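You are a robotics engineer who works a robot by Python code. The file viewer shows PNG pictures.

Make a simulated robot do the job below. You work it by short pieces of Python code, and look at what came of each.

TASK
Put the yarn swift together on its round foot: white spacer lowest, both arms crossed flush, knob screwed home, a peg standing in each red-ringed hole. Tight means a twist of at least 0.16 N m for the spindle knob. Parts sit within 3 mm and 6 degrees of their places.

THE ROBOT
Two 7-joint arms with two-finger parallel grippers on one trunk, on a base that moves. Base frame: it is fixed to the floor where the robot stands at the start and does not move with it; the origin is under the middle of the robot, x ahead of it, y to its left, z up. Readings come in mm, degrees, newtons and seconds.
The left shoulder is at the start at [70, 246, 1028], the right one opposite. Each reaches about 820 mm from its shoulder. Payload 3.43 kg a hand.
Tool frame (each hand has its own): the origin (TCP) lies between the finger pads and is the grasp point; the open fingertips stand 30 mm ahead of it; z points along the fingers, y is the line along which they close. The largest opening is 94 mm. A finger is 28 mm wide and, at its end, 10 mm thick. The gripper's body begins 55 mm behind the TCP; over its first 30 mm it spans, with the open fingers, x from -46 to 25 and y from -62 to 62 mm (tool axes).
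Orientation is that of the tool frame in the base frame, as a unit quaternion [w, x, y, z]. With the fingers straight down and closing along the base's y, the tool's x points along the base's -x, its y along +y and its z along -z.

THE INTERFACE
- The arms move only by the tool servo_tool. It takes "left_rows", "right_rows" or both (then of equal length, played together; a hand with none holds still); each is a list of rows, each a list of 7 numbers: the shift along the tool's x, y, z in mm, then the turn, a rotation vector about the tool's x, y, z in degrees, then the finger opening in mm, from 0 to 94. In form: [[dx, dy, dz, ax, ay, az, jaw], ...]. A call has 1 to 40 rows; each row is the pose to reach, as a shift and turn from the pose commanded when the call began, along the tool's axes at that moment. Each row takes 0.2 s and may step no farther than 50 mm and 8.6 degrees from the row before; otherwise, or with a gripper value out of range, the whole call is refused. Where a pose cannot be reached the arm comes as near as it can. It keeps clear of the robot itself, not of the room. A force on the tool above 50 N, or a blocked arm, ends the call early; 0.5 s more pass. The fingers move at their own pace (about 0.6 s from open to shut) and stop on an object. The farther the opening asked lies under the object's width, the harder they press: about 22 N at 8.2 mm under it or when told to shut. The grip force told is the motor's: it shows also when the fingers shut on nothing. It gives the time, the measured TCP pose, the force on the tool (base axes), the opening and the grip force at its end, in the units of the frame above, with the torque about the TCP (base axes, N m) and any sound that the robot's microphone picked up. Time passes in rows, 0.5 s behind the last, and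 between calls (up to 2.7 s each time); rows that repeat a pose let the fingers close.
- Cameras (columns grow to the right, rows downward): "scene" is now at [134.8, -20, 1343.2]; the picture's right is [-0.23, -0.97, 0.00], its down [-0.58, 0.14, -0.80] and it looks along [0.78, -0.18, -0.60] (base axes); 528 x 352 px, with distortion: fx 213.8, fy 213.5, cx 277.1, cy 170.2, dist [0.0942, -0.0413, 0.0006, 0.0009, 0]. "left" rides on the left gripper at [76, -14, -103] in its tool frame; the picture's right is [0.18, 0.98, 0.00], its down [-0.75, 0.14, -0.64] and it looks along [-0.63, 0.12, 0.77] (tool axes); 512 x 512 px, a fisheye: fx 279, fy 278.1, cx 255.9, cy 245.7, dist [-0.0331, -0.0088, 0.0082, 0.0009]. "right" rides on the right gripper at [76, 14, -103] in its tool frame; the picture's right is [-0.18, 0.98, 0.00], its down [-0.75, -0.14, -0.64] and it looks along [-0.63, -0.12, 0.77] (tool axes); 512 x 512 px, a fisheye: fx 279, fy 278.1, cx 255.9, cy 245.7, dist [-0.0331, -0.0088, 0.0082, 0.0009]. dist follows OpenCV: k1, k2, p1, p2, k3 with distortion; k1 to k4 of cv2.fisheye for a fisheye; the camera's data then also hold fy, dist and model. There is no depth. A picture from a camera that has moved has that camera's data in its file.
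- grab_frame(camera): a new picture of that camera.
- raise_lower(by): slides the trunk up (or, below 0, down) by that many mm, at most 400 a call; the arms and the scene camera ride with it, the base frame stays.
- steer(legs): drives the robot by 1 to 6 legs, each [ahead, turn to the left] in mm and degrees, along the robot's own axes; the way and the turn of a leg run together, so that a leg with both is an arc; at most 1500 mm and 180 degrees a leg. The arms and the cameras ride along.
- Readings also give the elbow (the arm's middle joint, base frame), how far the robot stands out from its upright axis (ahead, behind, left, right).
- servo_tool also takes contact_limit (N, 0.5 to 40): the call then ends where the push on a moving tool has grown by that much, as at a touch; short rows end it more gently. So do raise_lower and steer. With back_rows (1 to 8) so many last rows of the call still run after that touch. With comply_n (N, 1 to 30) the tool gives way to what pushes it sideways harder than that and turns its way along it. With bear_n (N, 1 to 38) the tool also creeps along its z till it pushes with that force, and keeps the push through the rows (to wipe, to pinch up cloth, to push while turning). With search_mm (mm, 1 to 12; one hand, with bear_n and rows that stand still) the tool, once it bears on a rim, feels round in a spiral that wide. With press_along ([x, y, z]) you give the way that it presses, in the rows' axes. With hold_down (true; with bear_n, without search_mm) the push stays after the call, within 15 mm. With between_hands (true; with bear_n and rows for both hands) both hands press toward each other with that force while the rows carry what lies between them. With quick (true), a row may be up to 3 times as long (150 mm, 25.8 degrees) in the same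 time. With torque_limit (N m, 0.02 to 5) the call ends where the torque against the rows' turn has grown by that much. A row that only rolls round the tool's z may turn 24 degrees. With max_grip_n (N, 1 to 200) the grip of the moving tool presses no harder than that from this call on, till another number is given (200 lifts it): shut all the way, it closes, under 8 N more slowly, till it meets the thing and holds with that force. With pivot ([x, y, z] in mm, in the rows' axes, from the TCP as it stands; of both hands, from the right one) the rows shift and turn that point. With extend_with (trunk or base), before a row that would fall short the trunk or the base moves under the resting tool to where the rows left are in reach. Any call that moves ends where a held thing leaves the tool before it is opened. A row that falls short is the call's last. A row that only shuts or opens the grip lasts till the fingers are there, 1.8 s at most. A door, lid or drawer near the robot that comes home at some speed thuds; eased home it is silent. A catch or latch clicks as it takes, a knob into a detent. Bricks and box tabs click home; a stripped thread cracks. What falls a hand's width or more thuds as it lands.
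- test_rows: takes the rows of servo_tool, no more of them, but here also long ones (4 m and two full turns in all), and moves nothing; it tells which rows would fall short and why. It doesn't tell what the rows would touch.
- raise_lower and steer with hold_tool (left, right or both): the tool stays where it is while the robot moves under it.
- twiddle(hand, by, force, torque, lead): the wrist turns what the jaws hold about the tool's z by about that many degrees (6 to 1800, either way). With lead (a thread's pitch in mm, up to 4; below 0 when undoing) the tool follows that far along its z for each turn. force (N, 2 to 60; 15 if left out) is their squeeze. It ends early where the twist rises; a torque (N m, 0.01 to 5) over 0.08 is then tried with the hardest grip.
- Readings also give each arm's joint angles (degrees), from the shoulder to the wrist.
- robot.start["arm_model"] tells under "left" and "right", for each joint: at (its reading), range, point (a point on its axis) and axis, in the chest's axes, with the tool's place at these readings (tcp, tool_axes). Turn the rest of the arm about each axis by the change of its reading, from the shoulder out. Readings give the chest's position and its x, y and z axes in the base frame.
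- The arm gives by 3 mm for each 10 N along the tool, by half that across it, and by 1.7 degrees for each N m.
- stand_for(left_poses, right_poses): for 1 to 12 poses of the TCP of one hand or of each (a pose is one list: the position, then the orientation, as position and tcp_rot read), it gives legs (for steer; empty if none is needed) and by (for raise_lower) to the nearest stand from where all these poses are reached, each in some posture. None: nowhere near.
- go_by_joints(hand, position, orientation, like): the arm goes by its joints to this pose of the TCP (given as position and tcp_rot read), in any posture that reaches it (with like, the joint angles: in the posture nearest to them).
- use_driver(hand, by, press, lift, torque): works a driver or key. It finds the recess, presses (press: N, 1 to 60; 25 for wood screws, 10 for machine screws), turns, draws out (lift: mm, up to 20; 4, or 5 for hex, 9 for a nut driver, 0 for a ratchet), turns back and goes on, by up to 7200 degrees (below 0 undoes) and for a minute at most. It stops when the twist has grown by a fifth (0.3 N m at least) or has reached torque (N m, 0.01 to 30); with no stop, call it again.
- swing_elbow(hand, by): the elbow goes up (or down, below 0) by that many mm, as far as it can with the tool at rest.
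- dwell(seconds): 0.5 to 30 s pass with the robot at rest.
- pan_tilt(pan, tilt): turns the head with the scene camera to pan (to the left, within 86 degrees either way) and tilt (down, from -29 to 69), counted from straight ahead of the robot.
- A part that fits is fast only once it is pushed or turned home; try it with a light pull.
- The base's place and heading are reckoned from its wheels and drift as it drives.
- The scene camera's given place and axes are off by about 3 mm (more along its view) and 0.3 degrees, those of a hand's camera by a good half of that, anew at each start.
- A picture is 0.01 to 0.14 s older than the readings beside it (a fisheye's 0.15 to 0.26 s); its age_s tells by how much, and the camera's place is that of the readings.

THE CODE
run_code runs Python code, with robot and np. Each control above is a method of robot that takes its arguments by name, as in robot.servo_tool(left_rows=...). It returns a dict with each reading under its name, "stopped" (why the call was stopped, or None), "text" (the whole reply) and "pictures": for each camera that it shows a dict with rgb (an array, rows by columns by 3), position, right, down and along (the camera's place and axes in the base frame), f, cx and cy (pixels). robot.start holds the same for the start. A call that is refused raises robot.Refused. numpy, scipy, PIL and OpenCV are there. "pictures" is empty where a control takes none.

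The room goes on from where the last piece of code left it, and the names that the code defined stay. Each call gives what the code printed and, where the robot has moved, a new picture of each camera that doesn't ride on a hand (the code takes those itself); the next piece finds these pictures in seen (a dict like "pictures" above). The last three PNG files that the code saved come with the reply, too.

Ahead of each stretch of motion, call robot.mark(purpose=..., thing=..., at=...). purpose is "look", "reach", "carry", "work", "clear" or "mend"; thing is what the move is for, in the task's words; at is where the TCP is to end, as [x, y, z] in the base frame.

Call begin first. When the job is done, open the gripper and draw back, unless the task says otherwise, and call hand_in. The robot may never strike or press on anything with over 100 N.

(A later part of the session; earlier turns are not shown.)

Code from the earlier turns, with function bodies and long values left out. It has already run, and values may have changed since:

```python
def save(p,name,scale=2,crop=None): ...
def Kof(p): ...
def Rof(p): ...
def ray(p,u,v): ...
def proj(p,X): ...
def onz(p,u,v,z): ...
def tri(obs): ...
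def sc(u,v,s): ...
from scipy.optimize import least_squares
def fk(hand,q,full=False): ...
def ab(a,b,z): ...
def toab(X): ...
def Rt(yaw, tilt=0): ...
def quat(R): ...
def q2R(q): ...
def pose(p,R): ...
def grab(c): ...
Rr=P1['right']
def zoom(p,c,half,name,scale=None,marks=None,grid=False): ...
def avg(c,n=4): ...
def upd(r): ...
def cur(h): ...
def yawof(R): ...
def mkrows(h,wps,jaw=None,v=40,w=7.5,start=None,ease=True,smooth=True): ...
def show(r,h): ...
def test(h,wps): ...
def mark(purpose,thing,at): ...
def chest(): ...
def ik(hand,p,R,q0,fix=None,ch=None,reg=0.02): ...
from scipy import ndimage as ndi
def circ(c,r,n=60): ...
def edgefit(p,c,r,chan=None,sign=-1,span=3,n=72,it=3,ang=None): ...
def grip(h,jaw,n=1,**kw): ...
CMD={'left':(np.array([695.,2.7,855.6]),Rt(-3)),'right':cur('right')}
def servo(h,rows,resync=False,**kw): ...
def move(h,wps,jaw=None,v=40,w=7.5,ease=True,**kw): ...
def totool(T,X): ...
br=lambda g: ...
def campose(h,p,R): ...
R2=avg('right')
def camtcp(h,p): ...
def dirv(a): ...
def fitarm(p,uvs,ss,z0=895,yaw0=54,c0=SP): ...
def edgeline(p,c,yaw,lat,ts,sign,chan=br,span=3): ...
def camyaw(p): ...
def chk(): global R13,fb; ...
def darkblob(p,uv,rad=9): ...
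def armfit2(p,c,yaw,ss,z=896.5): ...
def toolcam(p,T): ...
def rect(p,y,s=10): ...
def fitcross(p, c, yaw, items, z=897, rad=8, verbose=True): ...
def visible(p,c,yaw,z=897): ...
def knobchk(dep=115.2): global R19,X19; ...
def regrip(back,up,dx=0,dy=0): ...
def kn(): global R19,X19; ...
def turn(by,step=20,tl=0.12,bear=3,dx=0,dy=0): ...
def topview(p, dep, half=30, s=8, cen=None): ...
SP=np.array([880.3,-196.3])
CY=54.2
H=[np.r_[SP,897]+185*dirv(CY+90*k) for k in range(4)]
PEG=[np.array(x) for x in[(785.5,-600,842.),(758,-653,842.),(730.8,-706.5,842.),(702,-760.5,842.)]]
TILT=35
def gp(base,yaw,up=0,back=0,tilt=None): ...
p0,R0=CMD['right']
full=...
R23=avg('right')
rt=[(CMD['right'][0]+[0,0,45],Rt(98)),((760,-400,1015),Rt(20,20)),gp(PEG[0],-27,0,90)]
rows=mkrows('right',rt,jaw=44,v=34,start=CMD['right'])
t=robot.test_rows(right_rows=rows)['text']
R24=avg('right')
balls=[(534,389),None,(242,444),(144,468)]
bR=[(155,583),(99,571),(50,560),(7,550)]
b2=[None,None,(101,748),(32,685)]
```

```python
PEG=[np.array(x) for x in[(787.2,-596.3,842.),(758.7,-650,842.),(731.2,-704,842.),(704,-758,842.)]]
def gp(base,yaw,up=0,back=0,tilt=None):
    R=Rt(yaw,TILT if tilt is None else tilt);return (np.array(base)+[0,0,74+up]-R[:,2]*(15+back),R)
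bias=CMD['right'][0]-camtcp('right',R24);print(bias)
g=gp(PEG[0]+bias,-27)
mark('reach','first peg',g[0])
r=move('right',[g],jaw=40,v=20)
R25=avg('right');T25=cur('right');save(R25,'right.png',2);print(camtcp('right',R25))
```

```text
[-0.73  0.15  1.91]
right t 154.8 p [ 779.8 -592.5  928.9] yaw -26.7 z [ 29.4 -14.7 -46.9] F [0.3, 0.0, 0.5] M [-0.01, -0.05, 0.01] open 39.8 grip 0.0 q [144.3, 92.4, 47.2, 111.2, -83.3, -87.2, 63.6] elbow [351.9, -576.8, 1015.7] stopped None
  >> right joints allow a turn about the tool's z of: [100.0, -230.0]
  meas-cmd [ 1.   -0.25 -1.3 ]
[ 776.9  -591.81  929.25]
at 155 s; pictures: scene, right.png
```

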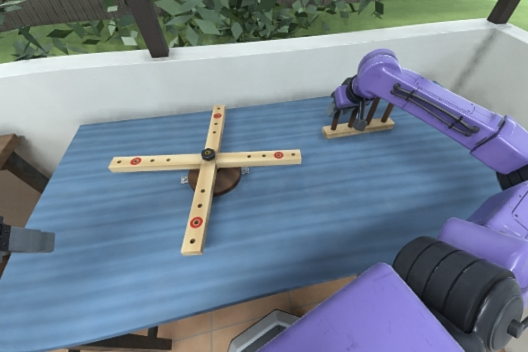

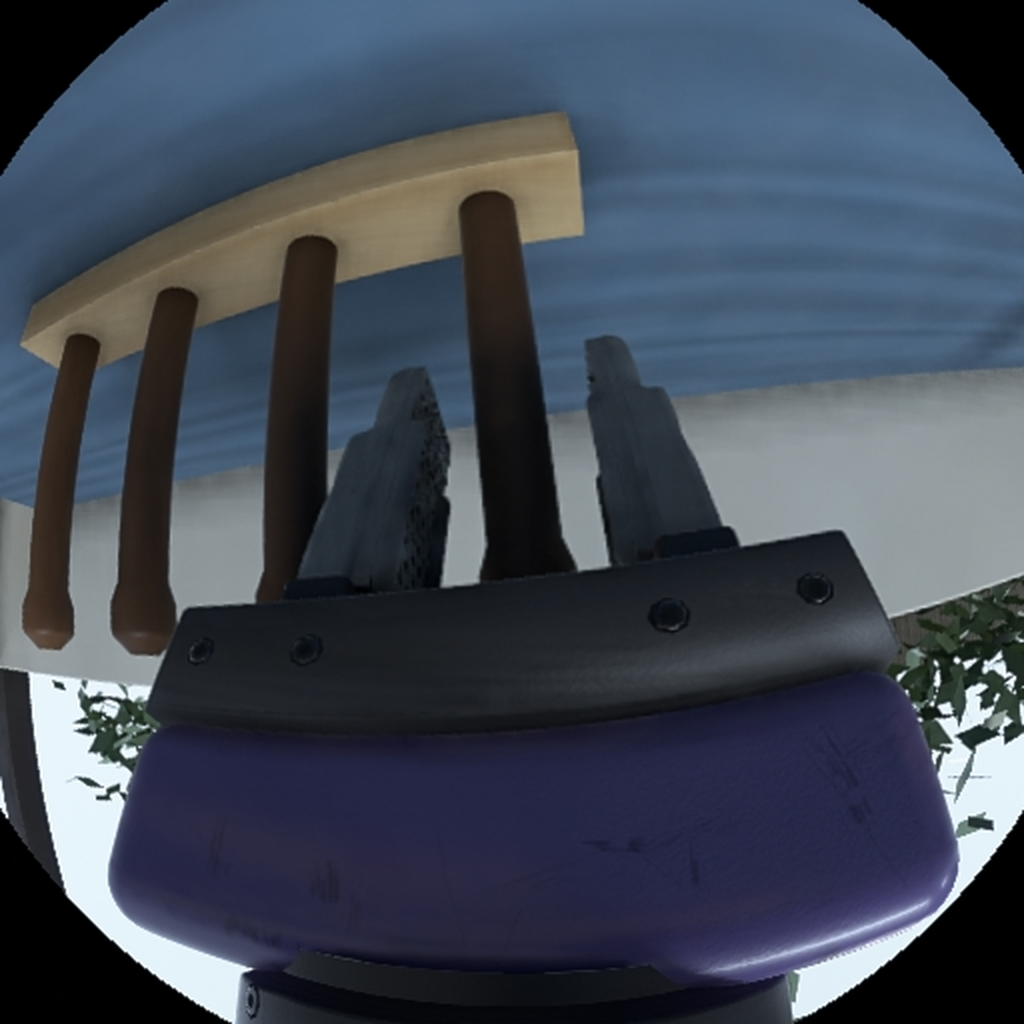

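```python
def arcfit(p,c,r,sign=1,chan=lambda g:g.sum(2),half=75,span=3,it=3):
    # near arc of a horizontal circle, radius fixed
    g=chan(p['rgb'].astype(float));c=np.array(c,float)
    for k in range(it):
        d=p['position']-c;a0=np.arctan2(d[1],d[0]);pts=[]
        for a in a0+np.radians(np.linspace(-half,half,31)):
            rs=np.linspace(max(r-span,.2),r+span,61);X=np.c_[c[0]+rs*np.cos(a),c[1]+rs*np.sin(a),np.full(61,c[2])]
            uv=proj(p,X);s=ndi.map_coordinates(g,[uv[:,1],uv[:,0]],order=1)
            pts.append(X[np.argmax(sign*ndi.gaussian_filter1d(s,4,order=1,mode='nearest')),:2])
        pts=np.array(pts);s=least_squares(lambda x:np.hypot(*(pts-x).T)-r,c[:2],loss='soft_l1',f_scale=.2);c[:2]=s.x
    s2=least_squares(lambda x:np.hypot(*(pts-x[:2]).T)-x[2],[*c[:2],r],loss='soft_l1',f_scale=.2)
    return c,round(s2.x[2],2),round(float(np.median(abs(s.fun))),2)
def rackfit(p,idx,z=842):
    cs=[arcfit(p,np.r_[PEG[i][:2],z],9,span=4) for i in idx];print(cs);c=np.array([x[0] for x in cs])
    if len(idx)>1:
        sp=np.linalg.norm(c[-1]-c[0])/(idx[-1]-idx[0]);print('spacing',sp,np.linalg.norm(np.diff(c,axis=0),axis=1));c=p['position']+(c-p['position'])*60/sp
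    return c
def hframe(X,p,yaw): d=X-camtcp('right',p);return np.array([d@dirv(yaw),d@dirv(yaw+90),d[2]])
c=rackfit(R25,[0,1,2,3]);print(c,hframe(c[0],R25,-26.7))
lat=hframe(c[0],R25,-26.7)[1]
assert abs(lat)<2.5
r=servo('right',[[0,float(lat),0,0,0,0,28],[0,float(lat),0,0,0,0,0],[0,float(lat),0,0,0,0,0]])
R26=avg('right');T26=cur('right');c=rackfit(R26,[0,1,2,3]);print(c,hframe(c[0],R26,-26.7))
pegcam=Rof(R26).T@(c[0]-R26['position']);upcam=Rof(R26).T@[0,0,1.]
mark('carry','first peg',gp(H[0],15)[0])
p0,R0=CMD['right']
r=move('right',[(p0+[0,0,30],R0)],v=5,ease=False,contact_limit=15)
R27=avg('right');save(R27,'right.png',2);z27=zoom(R27,(243,100),45,'a.png')
```

```text
[(array([ 784.  , -595.66,  842.  ]), np.float64(8.87), 0.01), (array([ 756.31, -649.2 ,  842.  ]), np.float64(8.73), 0.11), (array([ 728.76, -702.59,  842.  ]), np.float64(8.81), 0.13), (array([ 701.32, -755.63,  842.  ]), np.float64(8.74), 0.14)]
spacing 60.024830245277535 [60.28 60.07 59.73]
[[ 783.96 -595.63  842.05]
 [ 756.27 -649.15  842.05]
 [ 728.74 -702.51  842.05]
 [ 701.31 -755.54  842.05]] [  8.03  -0.25 -87.2 ]
right t 155.9 p [ 779.2 -593.4  929.9] yaw -26.7 z [ 29.4 -14.7 -46.9] F [-0.3, -0.3, 0.2] M [-0.06, -0.01, 0.0] open 21.2 grip 22.4 q [144.2, 92.2, 47.2, 111.0, -83.4, -86.9, 63.4] elbow [353.6, -570.9, 1016.9] stopped None
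  >> right joints allow a turn about the tool's z of: [100.0, -230.0]
  meas-cmd [ 0.51 -0.93 -0.3 ]
[(array([ 785.33, -595.72,  842.  ]), np.float64(8.87), 0.01), (array([ 757.4 , -649.51,  842.  ]), np.float64(8.76), 0.12), (array([ 729.76, -703.06,  842.  ]), np.float64(8.72), 0.12), (array([ 702.19, -756.72,  842.  ]), np.float64(8.85), 0.11)]
spacing 60.399780899780104 [60.61 60.26 60.33]
[[ 784.61 -595.26  842.85]
 [ 756.87 -648.69  842.85]
 [ 729.41 -701.88  842.85]
 [ 702.03 -755.19  842.85]] [  6.39  -0.2  -86.4 ]
right t 157.6 p [ 779.3 -592.3  960.1] yaw -26.7 z [ 29.4 -14.7 -46.9] F [0.6, -0.9, -0.1] M [0.02, 0.05, 0.01] open 21.2 grip 21.5 q [146.2, 90.3, 49.2, 109.6, -78.9, -91.0, 64.1] elbow [359.8, -572.8, 1029.4] stopped None
  >> right joints allow a turn about the tool's z of: [100.0, -230.0]
  meas-cmd [ 0.61  0.17 -0.1 ]
a.png origin 198 55 scale 11
at 158 s; pictures: scene, right.png, a.png
```

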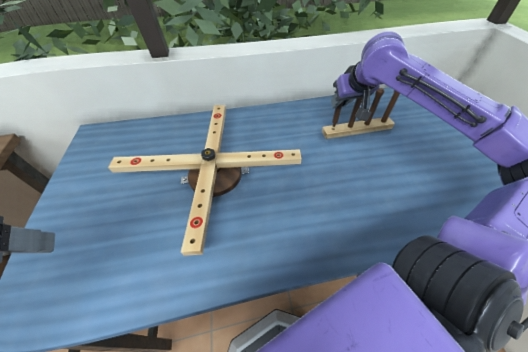

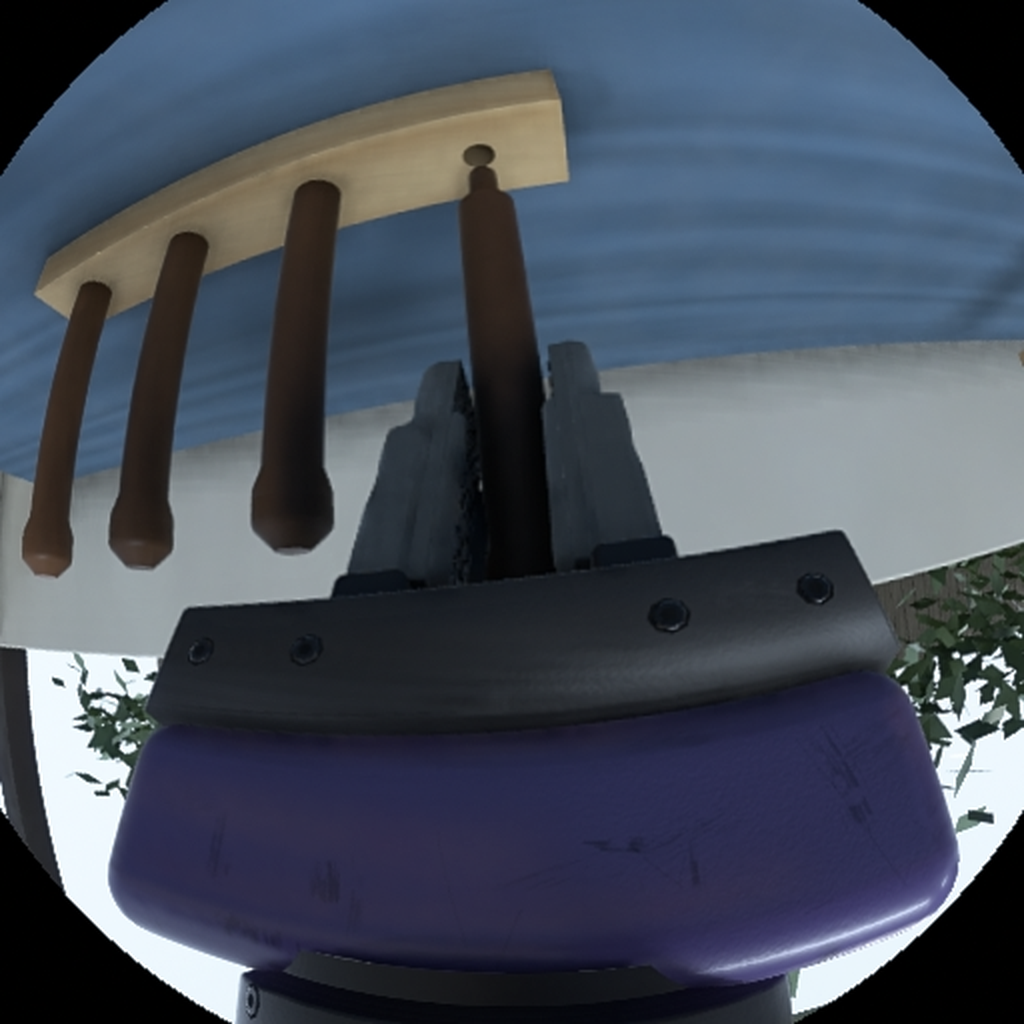

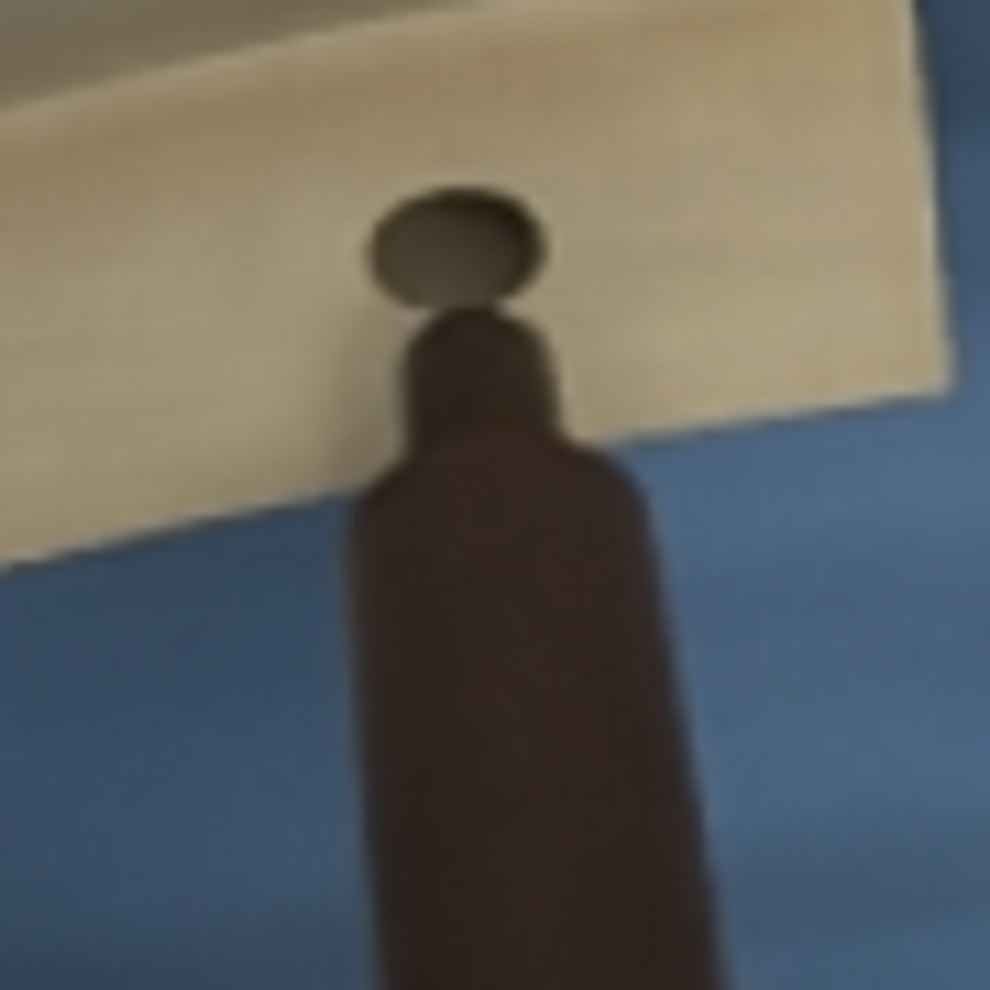

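```python
print(arcfit(R27,R27['position']+Rof(R27)@pegcam,9,half=85)[0]-(R27['position']+Rof(R27)@pegcam))
mark('mend','first peg',p0+[0,0,-13])
r=move('right',[(p0,R0)],v=5,ease=False,contact_limit=4)
R28=avg('right');save(R28,'right.png',2)
```

```text
[-0.88  0.36  0.  ]
right t 159.3 p [ 778.2 -592.8  930.3] yaw -26.7 z [ 29.4 -14.7 -46.9] F [-0.4, -0.8, 0.1] M [0.01, 0.02, 0.04] open 21.2 grip 21.9 q [144.3, 92.3, 47.2, 111.2, -83.4, -87.1, 63.6] elbow [354.1, -574.8, 1018.5] stopped None
  >> right joints allow a turn about the tool's z of: [100.0, -230.0]
  meas-cmd [-0.49 -0.33  0.1 ]
at 159 s; pictures: scene, right.png
```

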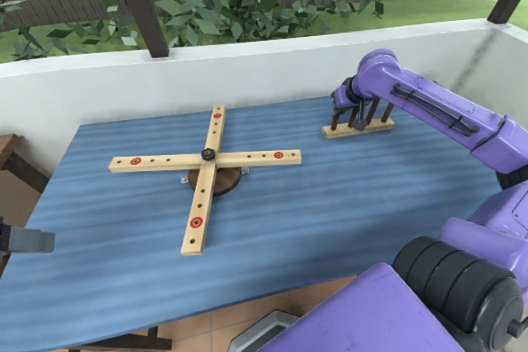

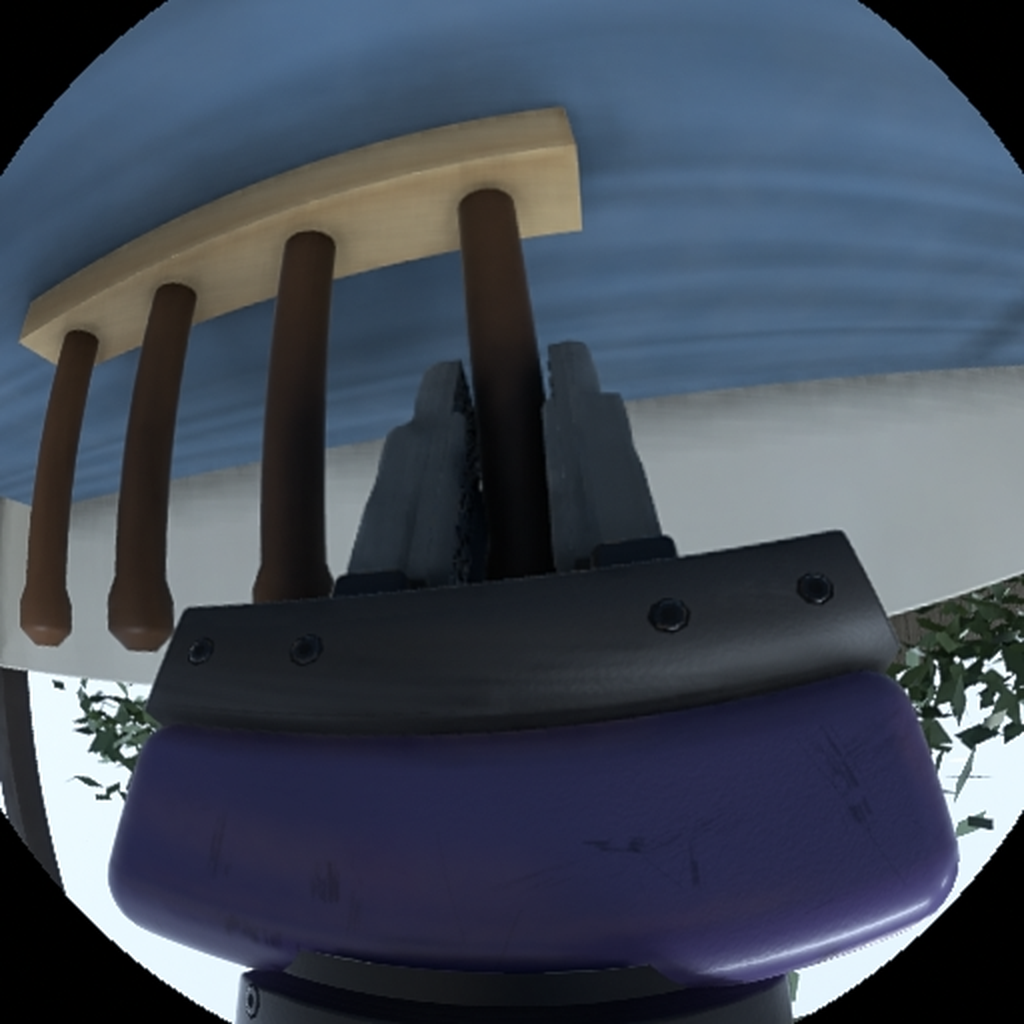

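```python
d=R0.T@(np.array([0,0,-14.])-3*dirv(-27))
r=servo('right',[[0,0,0,0,0,0,32],[*map(float,d/2),0,0,0,32],[*map(float,d),0,0,0,32],[*map(float,d),0,0,0,32],[*map(float,d),0,0,0,0],[*map(float,d),0,0,0,0]])
R26=avg('right');T26=cur('right');c=rackfit(R26,[0,1,2,3]);print(c,hframe(c[0],R26,-26.7))
pegcam=Rof(R26).T@(c[0]-R26['position']);upcam=Rof(R26).T@[0,0,1.]
PICK0=CMD['right']
if r['right_opening']<19:
    mark('carry','first peg',gp(H[0],15,-14)[0])
    p0,R0=CMD['right']
    r=move('right',[(p0+[0,0,30],R0)],v=10)
R27=avg('right');save(R27,'right.png',2)
sh=R27['position']+Rof(R27)@pegcam;print(arcfit(R27,sh,9,half=85)[0]-sh)
z27=zoom(R27,(243,110),45,'a.png',marks=[proj(R27,circ(sh,9)),proj(R27,circ(sh-[0,0,14],4.7)),proj(R27,circ(sh-[0,0,18],3))])
```

```text
right t 161.4 p [ 777.6 -591.3  914.2] yaw -26.5 z [ 29.5 -14.6 -46.9] F [-0.3, -0.1, 0.7] M [0.01, 0.02, 0.02] open 21.1 grip 22.3 q [143.4, 93.6, 46.3, 112.2, -85.6, -85.5, 63.5] elbow [350.4, -572.1, 1011.0] stopped None
  >> right joints allow a turn about the tool's z of: [100.0, -230.0]
  meas-cmd [ 1.58 -0.2  -2.  ]
[(array([ 784.18, -597.23,  842.  ]), np.float64(8.88), 0.03), (array([ 757.02, -651.94,  842.  ]), np.float64(8.9), 0.12), (array([ 729.38, -705.67,  842.  ]), np.float64(8.96), 0.12), (array([ 701.83, -759.18,  842.  ]), np.float64(8.83), 0.14)]
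spacing 60.56111001321554 [61.08 60.42 60.19]
[[ 783.16 -596.58  843.06]
 [ 756.25 -650.78  843.06]
 [ 728.86 -704.01  843.06]
 [ 701.57 -757.02  843.06]] [  8.61  -0.23 -72.04]
[ 0.09 -0.05  0.  ]
a.png origin 198 65 scale 11
at 161 s; pictures: scene, right.png, a.png
```

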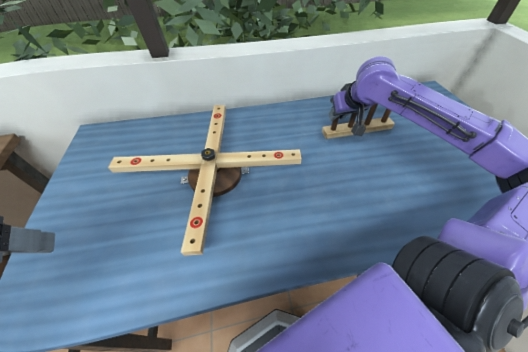

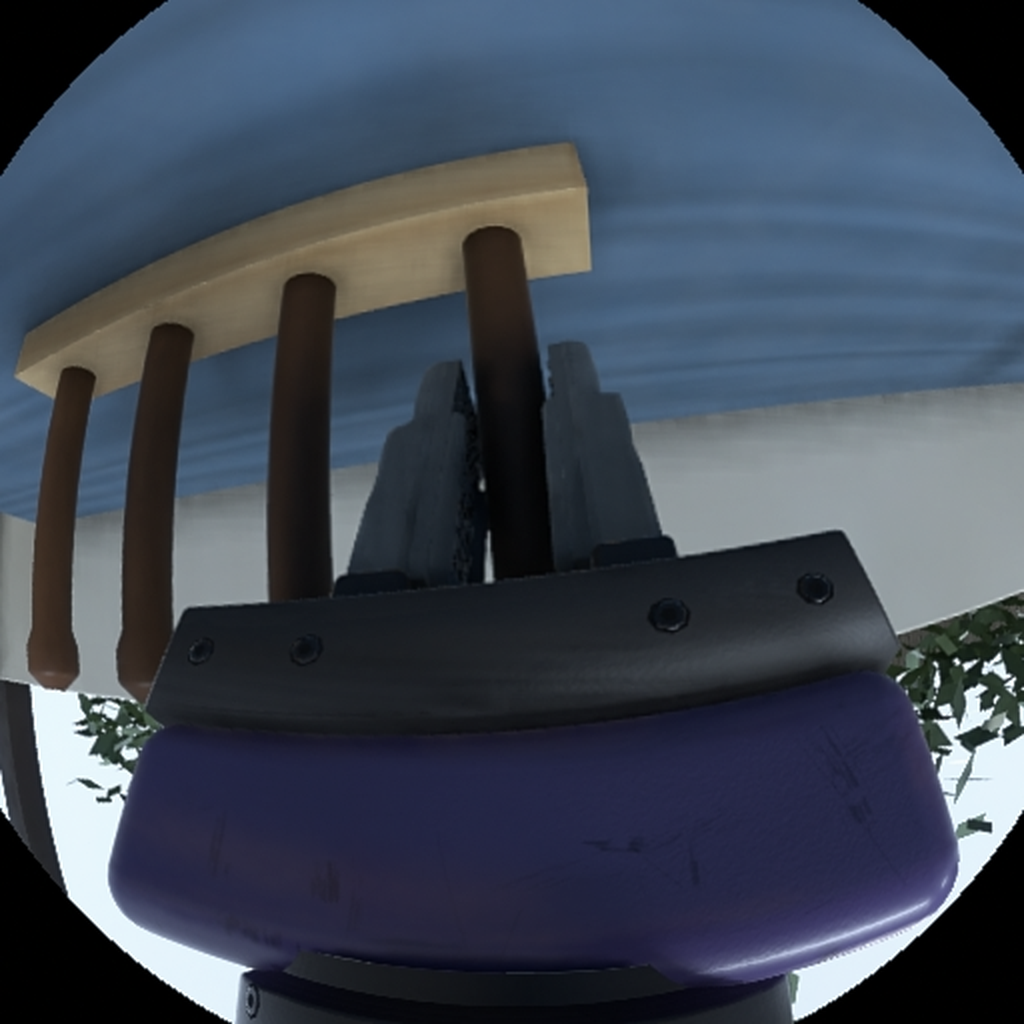

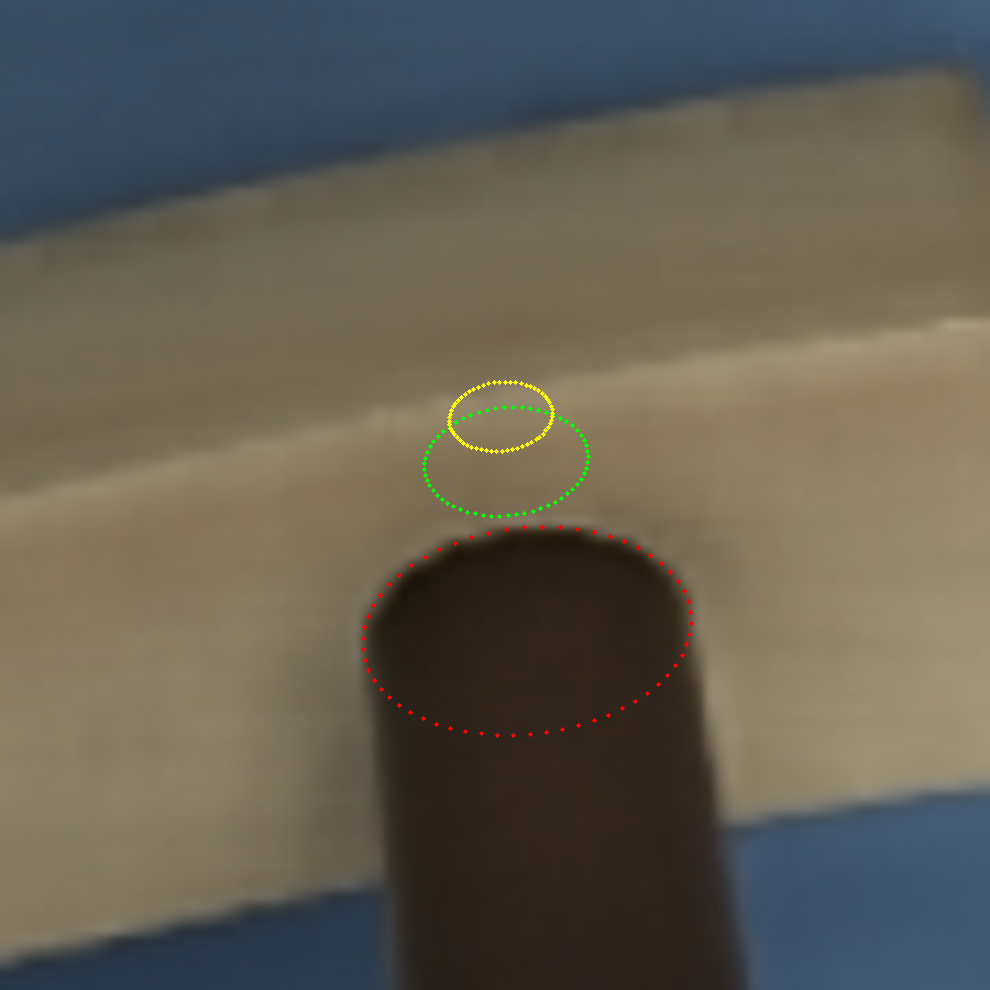

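```python
def gp(base,yaw,up=0,back=0):
    R=Rt(yaw,TILT);return (np.array(base)+[0,0,73+up]-8.6*dirv(yaw)-R[:,2]*back,R)
p0,R0=CMD['right']
mark('carry','first peg',gp(H[0],15)[0])
rt=[(p0+[0,0,95],R0),((830,-480,1035),Rt(-18,35)),gp(H[0],15,45),gp(H[0],15,32)]
def carry(rt,v=36):
    p0,R0=CMD['right']
    rows=[[*map(float,R0.T@[0,0,z]),0,0,0,0] for z in(4,12,24)]
    rr=mkrows('right',rt,jaw=0,v=v,start=(p0+[0,0,24],R0));o=R0.T@[0,0,24.]
    rows+=[[x[0]+o[0],x[1]+o[1],x[2]+o[2],*x[3:]] for x in rr];rows=[[float(y) for y in x] for x in rows]
    t=robot.test_rows(right_rows=rows)['text'];print(t)
    assert t.startswith('every')
    return servo('right',rows)
r=carry(rt)
R29=avg('right');save(R29,'right.png',2)
```

```text
every row is in reach
right t 166.5 p [ 979.   -47.4 1002.7] yaw 15.4 z [ 31.7   9.  -46.8] F [0.4, 0.6, -0.4] M [0.0, -0.01, -0.02] open 21.1 grip 21.9 q [119.8, 2.9, 70.8, 67.1, -58.7, -69.0, 59.3] elbow [635.0, -311.0, 1159.8] stopped None
  >> right joints allow a turn about the tool's z of: [140.0, -240.0]
  meas-cmd [-1.21  1.08  0.7 ]
at 167 s; pictures: scene, right.png
```

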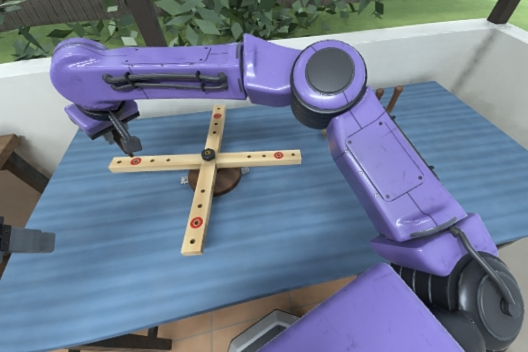

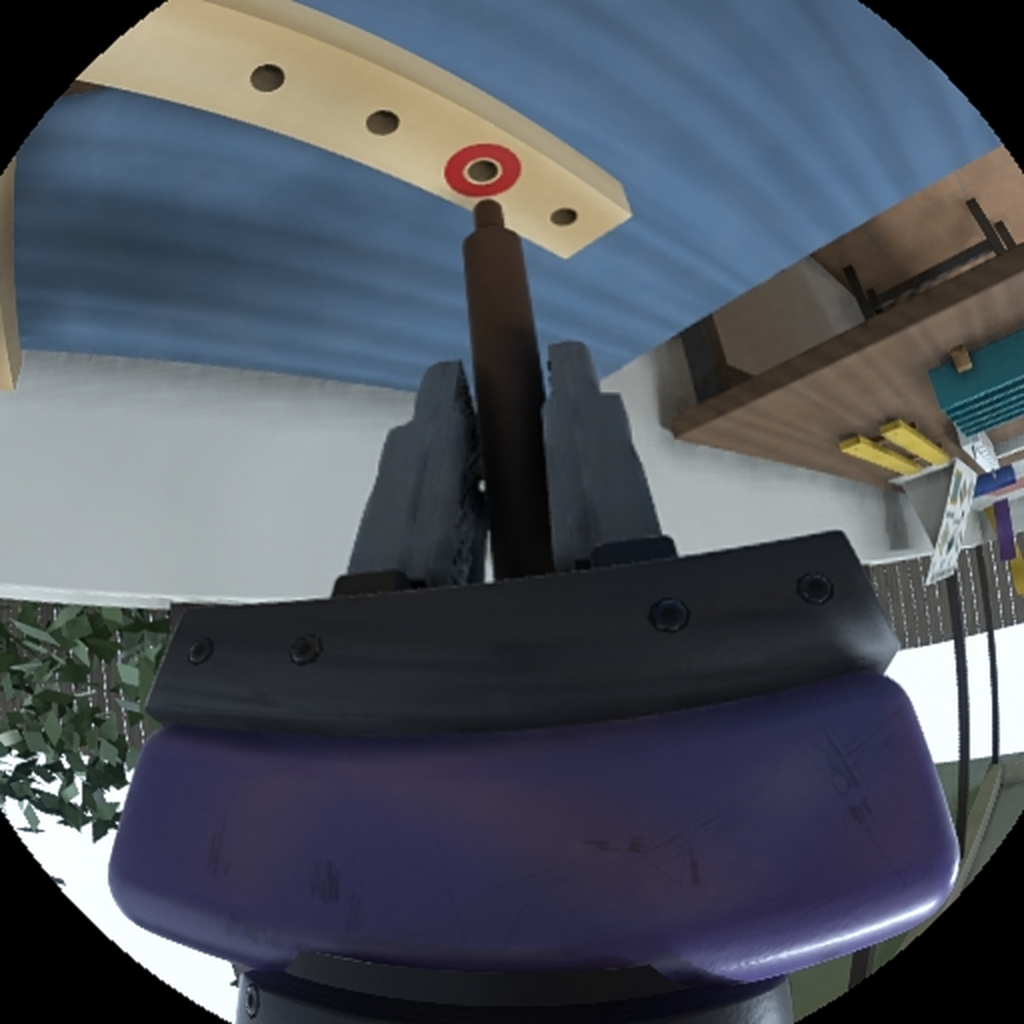

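```python
def holefit(p,k,ss=(105,145,185,225),z=897):
    cs=[]
    for s in ss:
        X=np.r_[SP,z]+s*dirv(CY+90*k)
        uv=darkblob(p,proj(p,X)[0],10);c=edgefit(p,onz(p,*uv,z),5,sign=1,span=1.5);cs.append(c[0])
    cs=np.array(cs);A=np.c_[np.array(ss)-185.,np.ones(len(ss))];co=np.linalg.lstsq(A,cs,rcond=None)[0];scl=np.linalg.norm(co[0])
    h=p['position']+(co[1]-p['position'])/scl
    print('scale %.4f'%scl,'yaw %.1f'%np.degrees(np.arctan2(co[0][1],co[0][0])),'res',np.abs(A@co-cs).max().round(2),'hole',h,'at z0',co[1])
    return h
def pegchk(k,ss=(105,145,185,225)):
    global RP
    RP=p=avg('right');h=holefit(p,k,ss)
    sh=p['position']+Rof(p)@pegcam
    print('shoulder',sh,'hole-shoulder',h-sh,'up',Rof(p)@upcam*57.3)
    zoom(p,(243,105),45,'a.png',marks=[proj(p,circ(sh,9)),proj(p,circ(sh-[0,0,14],4.7)),proj(p,circ(sh-[0,0,18],3)),proj(p,circ(h,5))])
    return h-sh
d=pegchk(0)
```

```text
scale 0.9808 yaw 54.1 res 0.11 hole [985.79 -45.53 894.15] at z0 [983.35 -45.92 897.  ]
shoulder [986.59 -45.4  929.39] hole-shoulder [ -0.8   -0.13 -35.24] up [ 0.   -0.09 57.3 ]
a.png origin 198 60 scale 11
at 167 s; pictures: a.png
```

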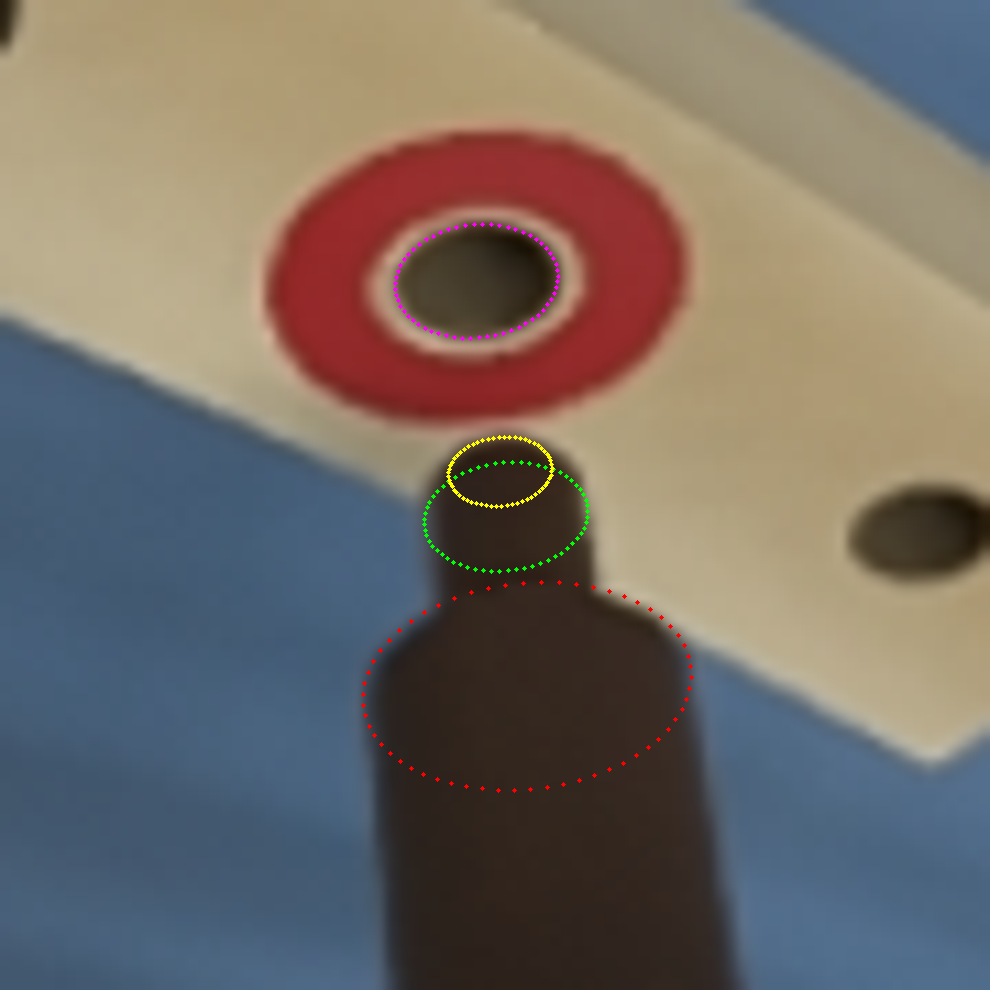

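```python
gr=lambda g:g[...,1]
print(edgefit(R2,(361.7,-725.8,840.5),13,chan=gr,sign=1,span=2),edgefit(RP,(985.8,-45.5,894.15),13,chan=gr,sign=1,span=2))
p0,R0=CMD['right'];p1=p0+[-1.2,-.2,0]
r=move('right',[(p1-[0,0,8],R0),(p1-[0,0,40],R0)],v=3,ease=False,contact_limit=6)
print('went',p0-cur('right')[0])
d=pegchk(0,(105,145,225))
```

```text
(array([ 361.85, -726.04,  840.5 ]), np.float64(12.93), 0.1) (array([985.9 , -45.53, 894.15]), np.float64(12.91), 0.1)
right t 169.8 p [979.3 -48.5 964.1] yaw 15.3 z [ 31.8   9.  -46.8] F [0.0, 0.6, 0.2] M [0.03, -0.01, 0.02] open 21.1 grip 21.8 q [117.7, 3.7, 68.3, 70.8, -63.5, -64.2, 61.5] elbow [639.9, -317.9, 1146.6] stopped None
  >> right joints allow a turn about the tool's z of: [140.0, -240.0]
  meas-cmd [0.29 0.18 2.1 ]
went [ 0.91  0.02 37.9 ]
scale 1.1323 yaw 46.2 res 5.71 hole [977.67 -46.88 909.48] at z0 [993.69 -44.14 897.  ]
shoulder [984.8  -46.76 890.85] hole-shoulder [-7.13 -0.12 18.63] up [-0.05 -0.22 57.3 ]
a.png origin 198 60 scale 11
at 170 s; pictures: scene, a.png
```

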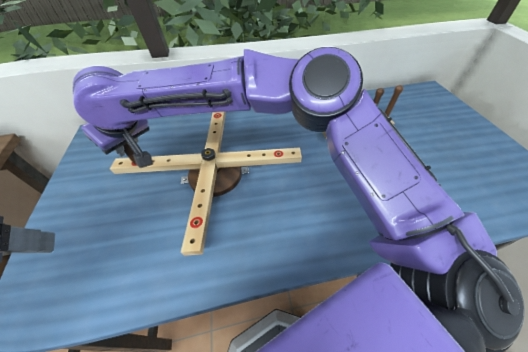

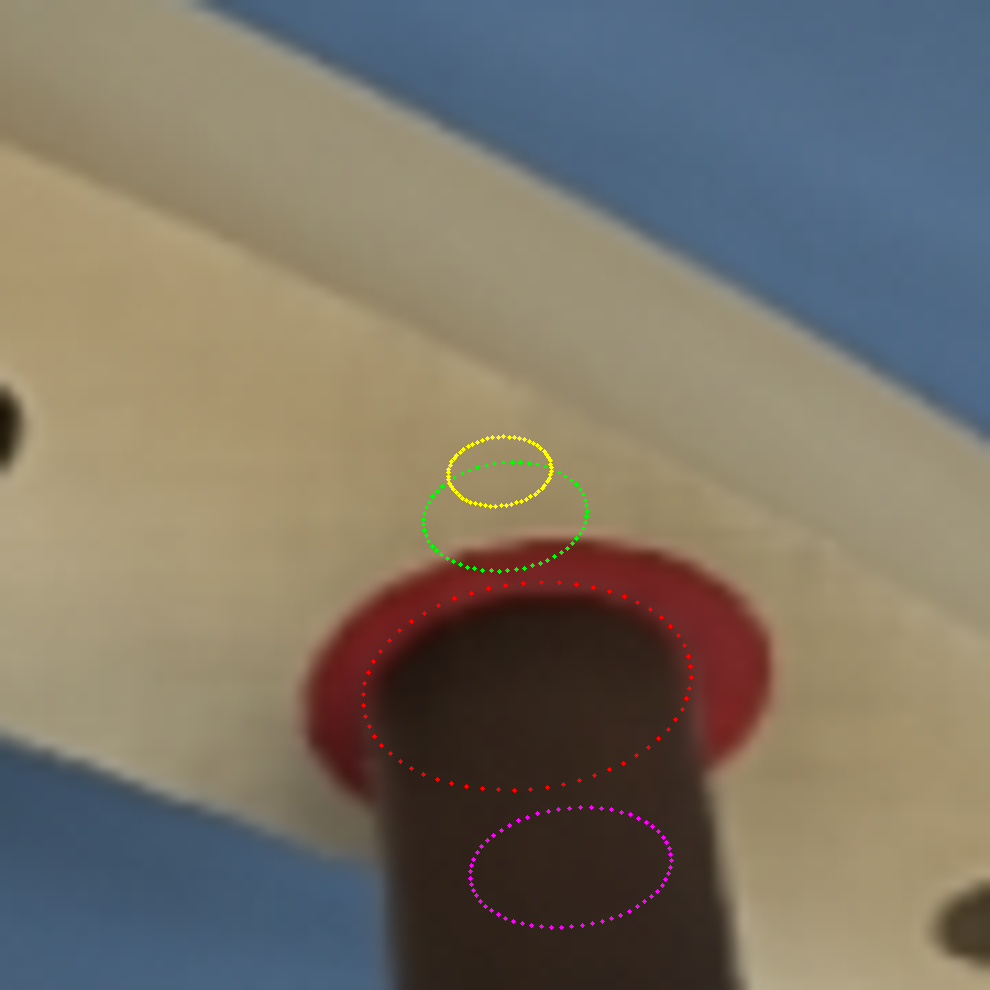

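```python
p0,R0=CMD['right']
mark('work','first peg',p0-[0,0,2])
r=move('right',[(p0-[0,0,5],R0)],v=1.5,ease=False,contact_limit=5)
RP=avg('right');save(RP,'right.png',2);zoom(RP,(243,115),35,'a.png');save(avg('left'),'left.png',2)
```

```text
right t 171.0 p [978.5 -48.5 960.1] yaw 15.3 z [ 31.9   8.9 -46.8] F [0.6, 1.1, 3.6] M [0.04, -0.06, 0.0] open 21.1 grip 21.3 q [117.6, 3.9, 67.8, 71.5, -64.1, -63.3, 61.7] elbow [640.0, -319.7, 1146.7] stopped None
  >> right joints allow a turn about the tool's z of: [140.0, -240.0]
  meas-cmd [-0.51  0.18  3.1 ]
a.png origin 208 80 scale 14
at 171 s; pictures: scene, right.png, a.png, left.png
```

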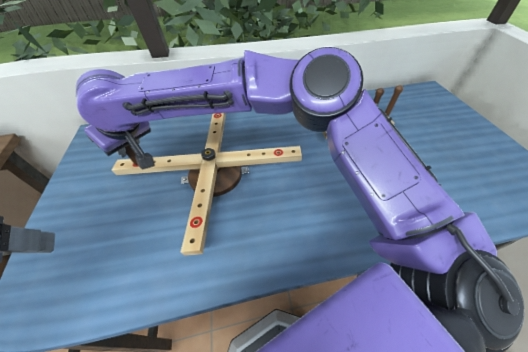

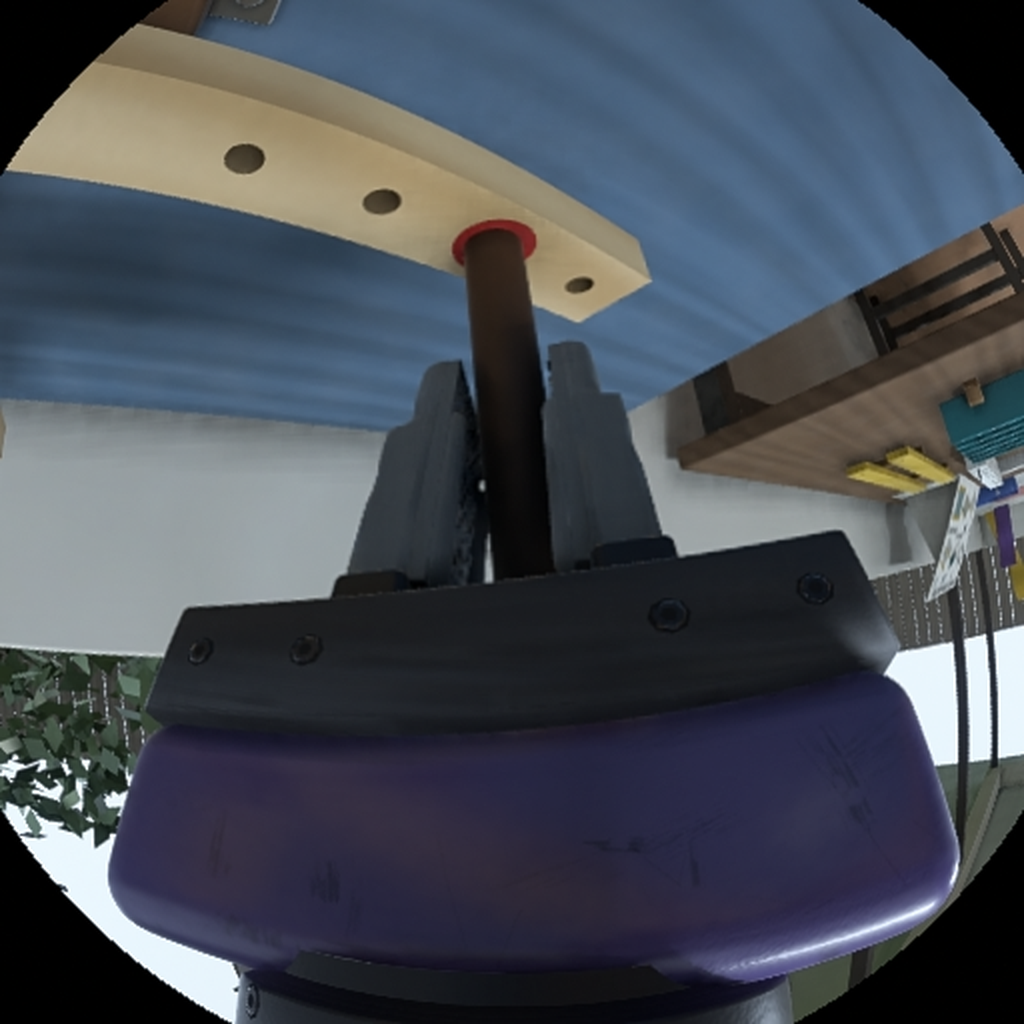

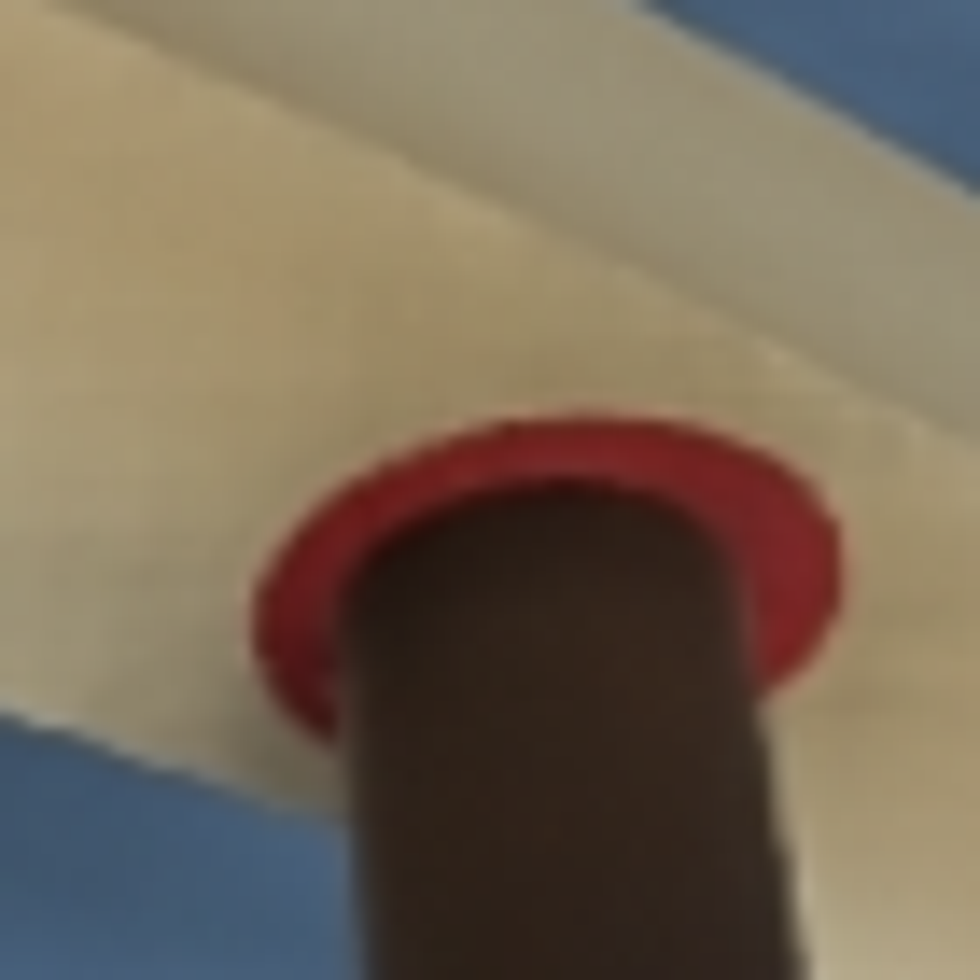

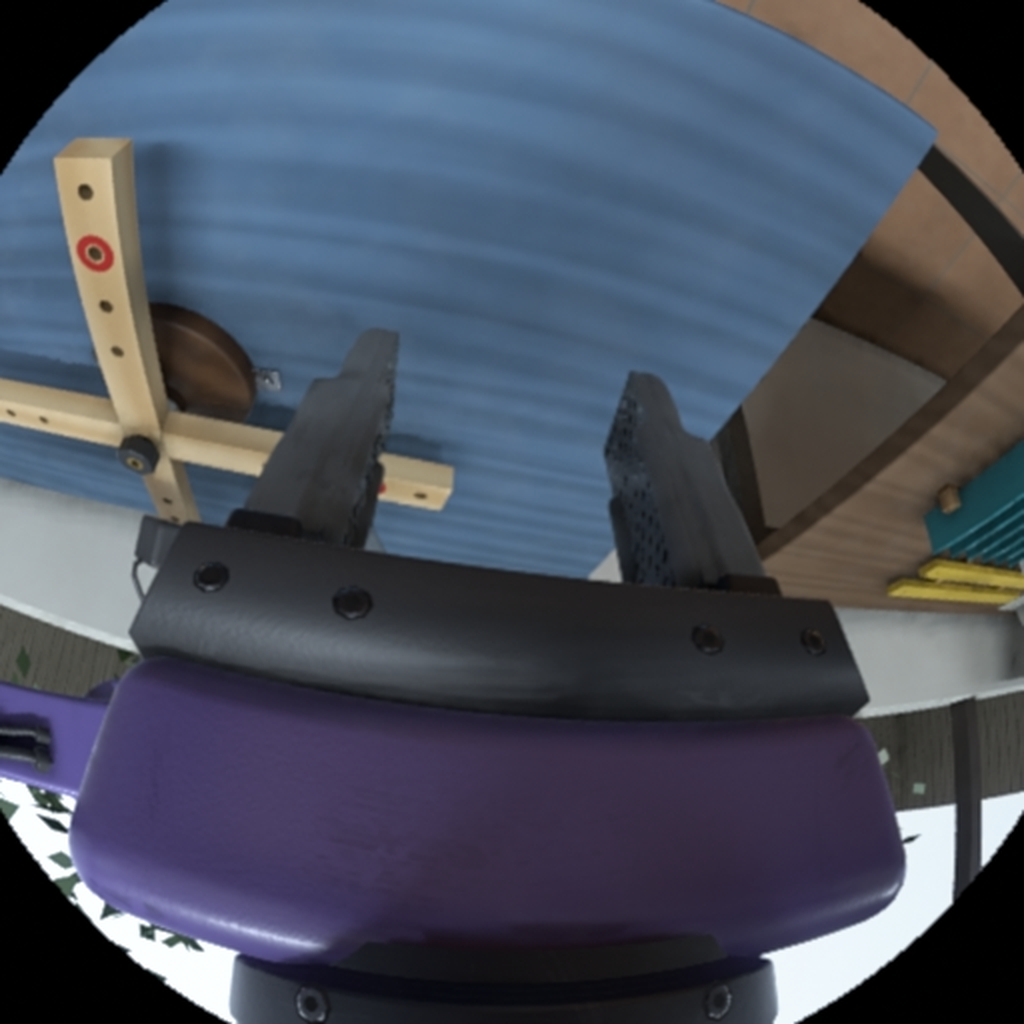

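```python
def gp(base,yaw,up=0,back=0):
    R=Rt(yaw,TILT);return (np.array(base)+[0,0,73+up]-(8.6+back)*dirv(yaw),R)
p0,R0=CMD['right']
mark('clear','first peg',p0+[0,0,45]-65*dirv(15))
up=lambda z:[float(x) for x in R0.T@[0,0,z]]
r=servo('right',[up(4)+[0,0,0,0],up(8)+[0,0,0,0],up(8)+[0,0,0,0],up(8)+[0,0,0,42]])
RP=avg('right');zoom(RP,(250,190),110,'a.png')
p0,R0=CMD['right']
ROW=dirv(-117.2)
PK=[PICK0[0]+60*i*ROW for i in range(4)]
mark('reach','second peg',PK[1])
def topeg(i,yaw,via):
    p0,R0=CMD['right']
    rt=[(p0+[0,0,25]-50*dirv(yaw),R0),(p0+[0,0,38]-80*dirv(yaw),R0)]+via+[(PK[i]+[0,0,50]-80*dirv(-27),Rt(-27,35)),(PK[i]+[0,0,28]-45*dirv(-27),Rt(-27,35))]
    rows=mkrows('right',rt,jaw=42,v=36,start=CMD['right']);t=robot.test_rows(right_rows=rows)['text'];print(t);assert t.startswith('every')
    return servo('right',rows)
r=topeg(1,15,[((810,-380,1005),Rt(-10,35))])
RP=avg('right');save(RP,'right.png',2);c=rackfit(RP,[1,2,3]);print(c,hframe(c[0],RP,-26.7))
```

```text
right t 172.0 p [978.7 -47.3 966.1] yaw 15.2 z [ 31.7   8.7 -46.9] F [-0.4, -0.8, -0.8] M [0.01, 0.01, -0.02] open 41.8 grip 0.0 q [118.1, 3.7, 68.1, 70.7, -62.8, -64.4, 61.1] elbow [639.5, -318.2, 1150.1] stopped None
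  >> right joints allow a turn about the tool's z of: [140.0, -240.0]
  meas-cmd [-0.31  1.38  1.1 ]
a.png origin 140 80 scale 4
every row is in reach
right t 177.3 p [ 709.6 -625.4  943.2] yaw -26.7 z [ 29.6 -14.7 -46.8] F [-0.3, -0.2, -0.2] M [0.01, 0.02, -0.01] open 41.8 grip 0.1 q [149.9, 109.4, 54.0, 116.3, -80.0, -103.2, 58.0] elbow [309.5, -555.5, 949.2] stopped None
  >> right joints allow a turn about the tool's z of: [110.0, -230.0]
  meas-cmd [ 1.1  -1.36 -1.  ]
[(array([ 758.51, -649.56,  842.  ]), np.float64(8.76), 0.01), (array([ 730.82, -703.15,  842.  ]), np.float64(8.64), 0.13), (array([ 703.12, -756.79,  842.  ]), np.float64(8.73), 0.13)]
spacing 60.34518621987984 [60.32 60.37]
[[ 757.65 -649.04  842.81]
 [ 730.12 -702.32  842.81]
 [ 702.58 -755.65  842.81]] [  53.42   -0.38 -100.04]
at 177 s; pictures: scene, a.png, right.png
```

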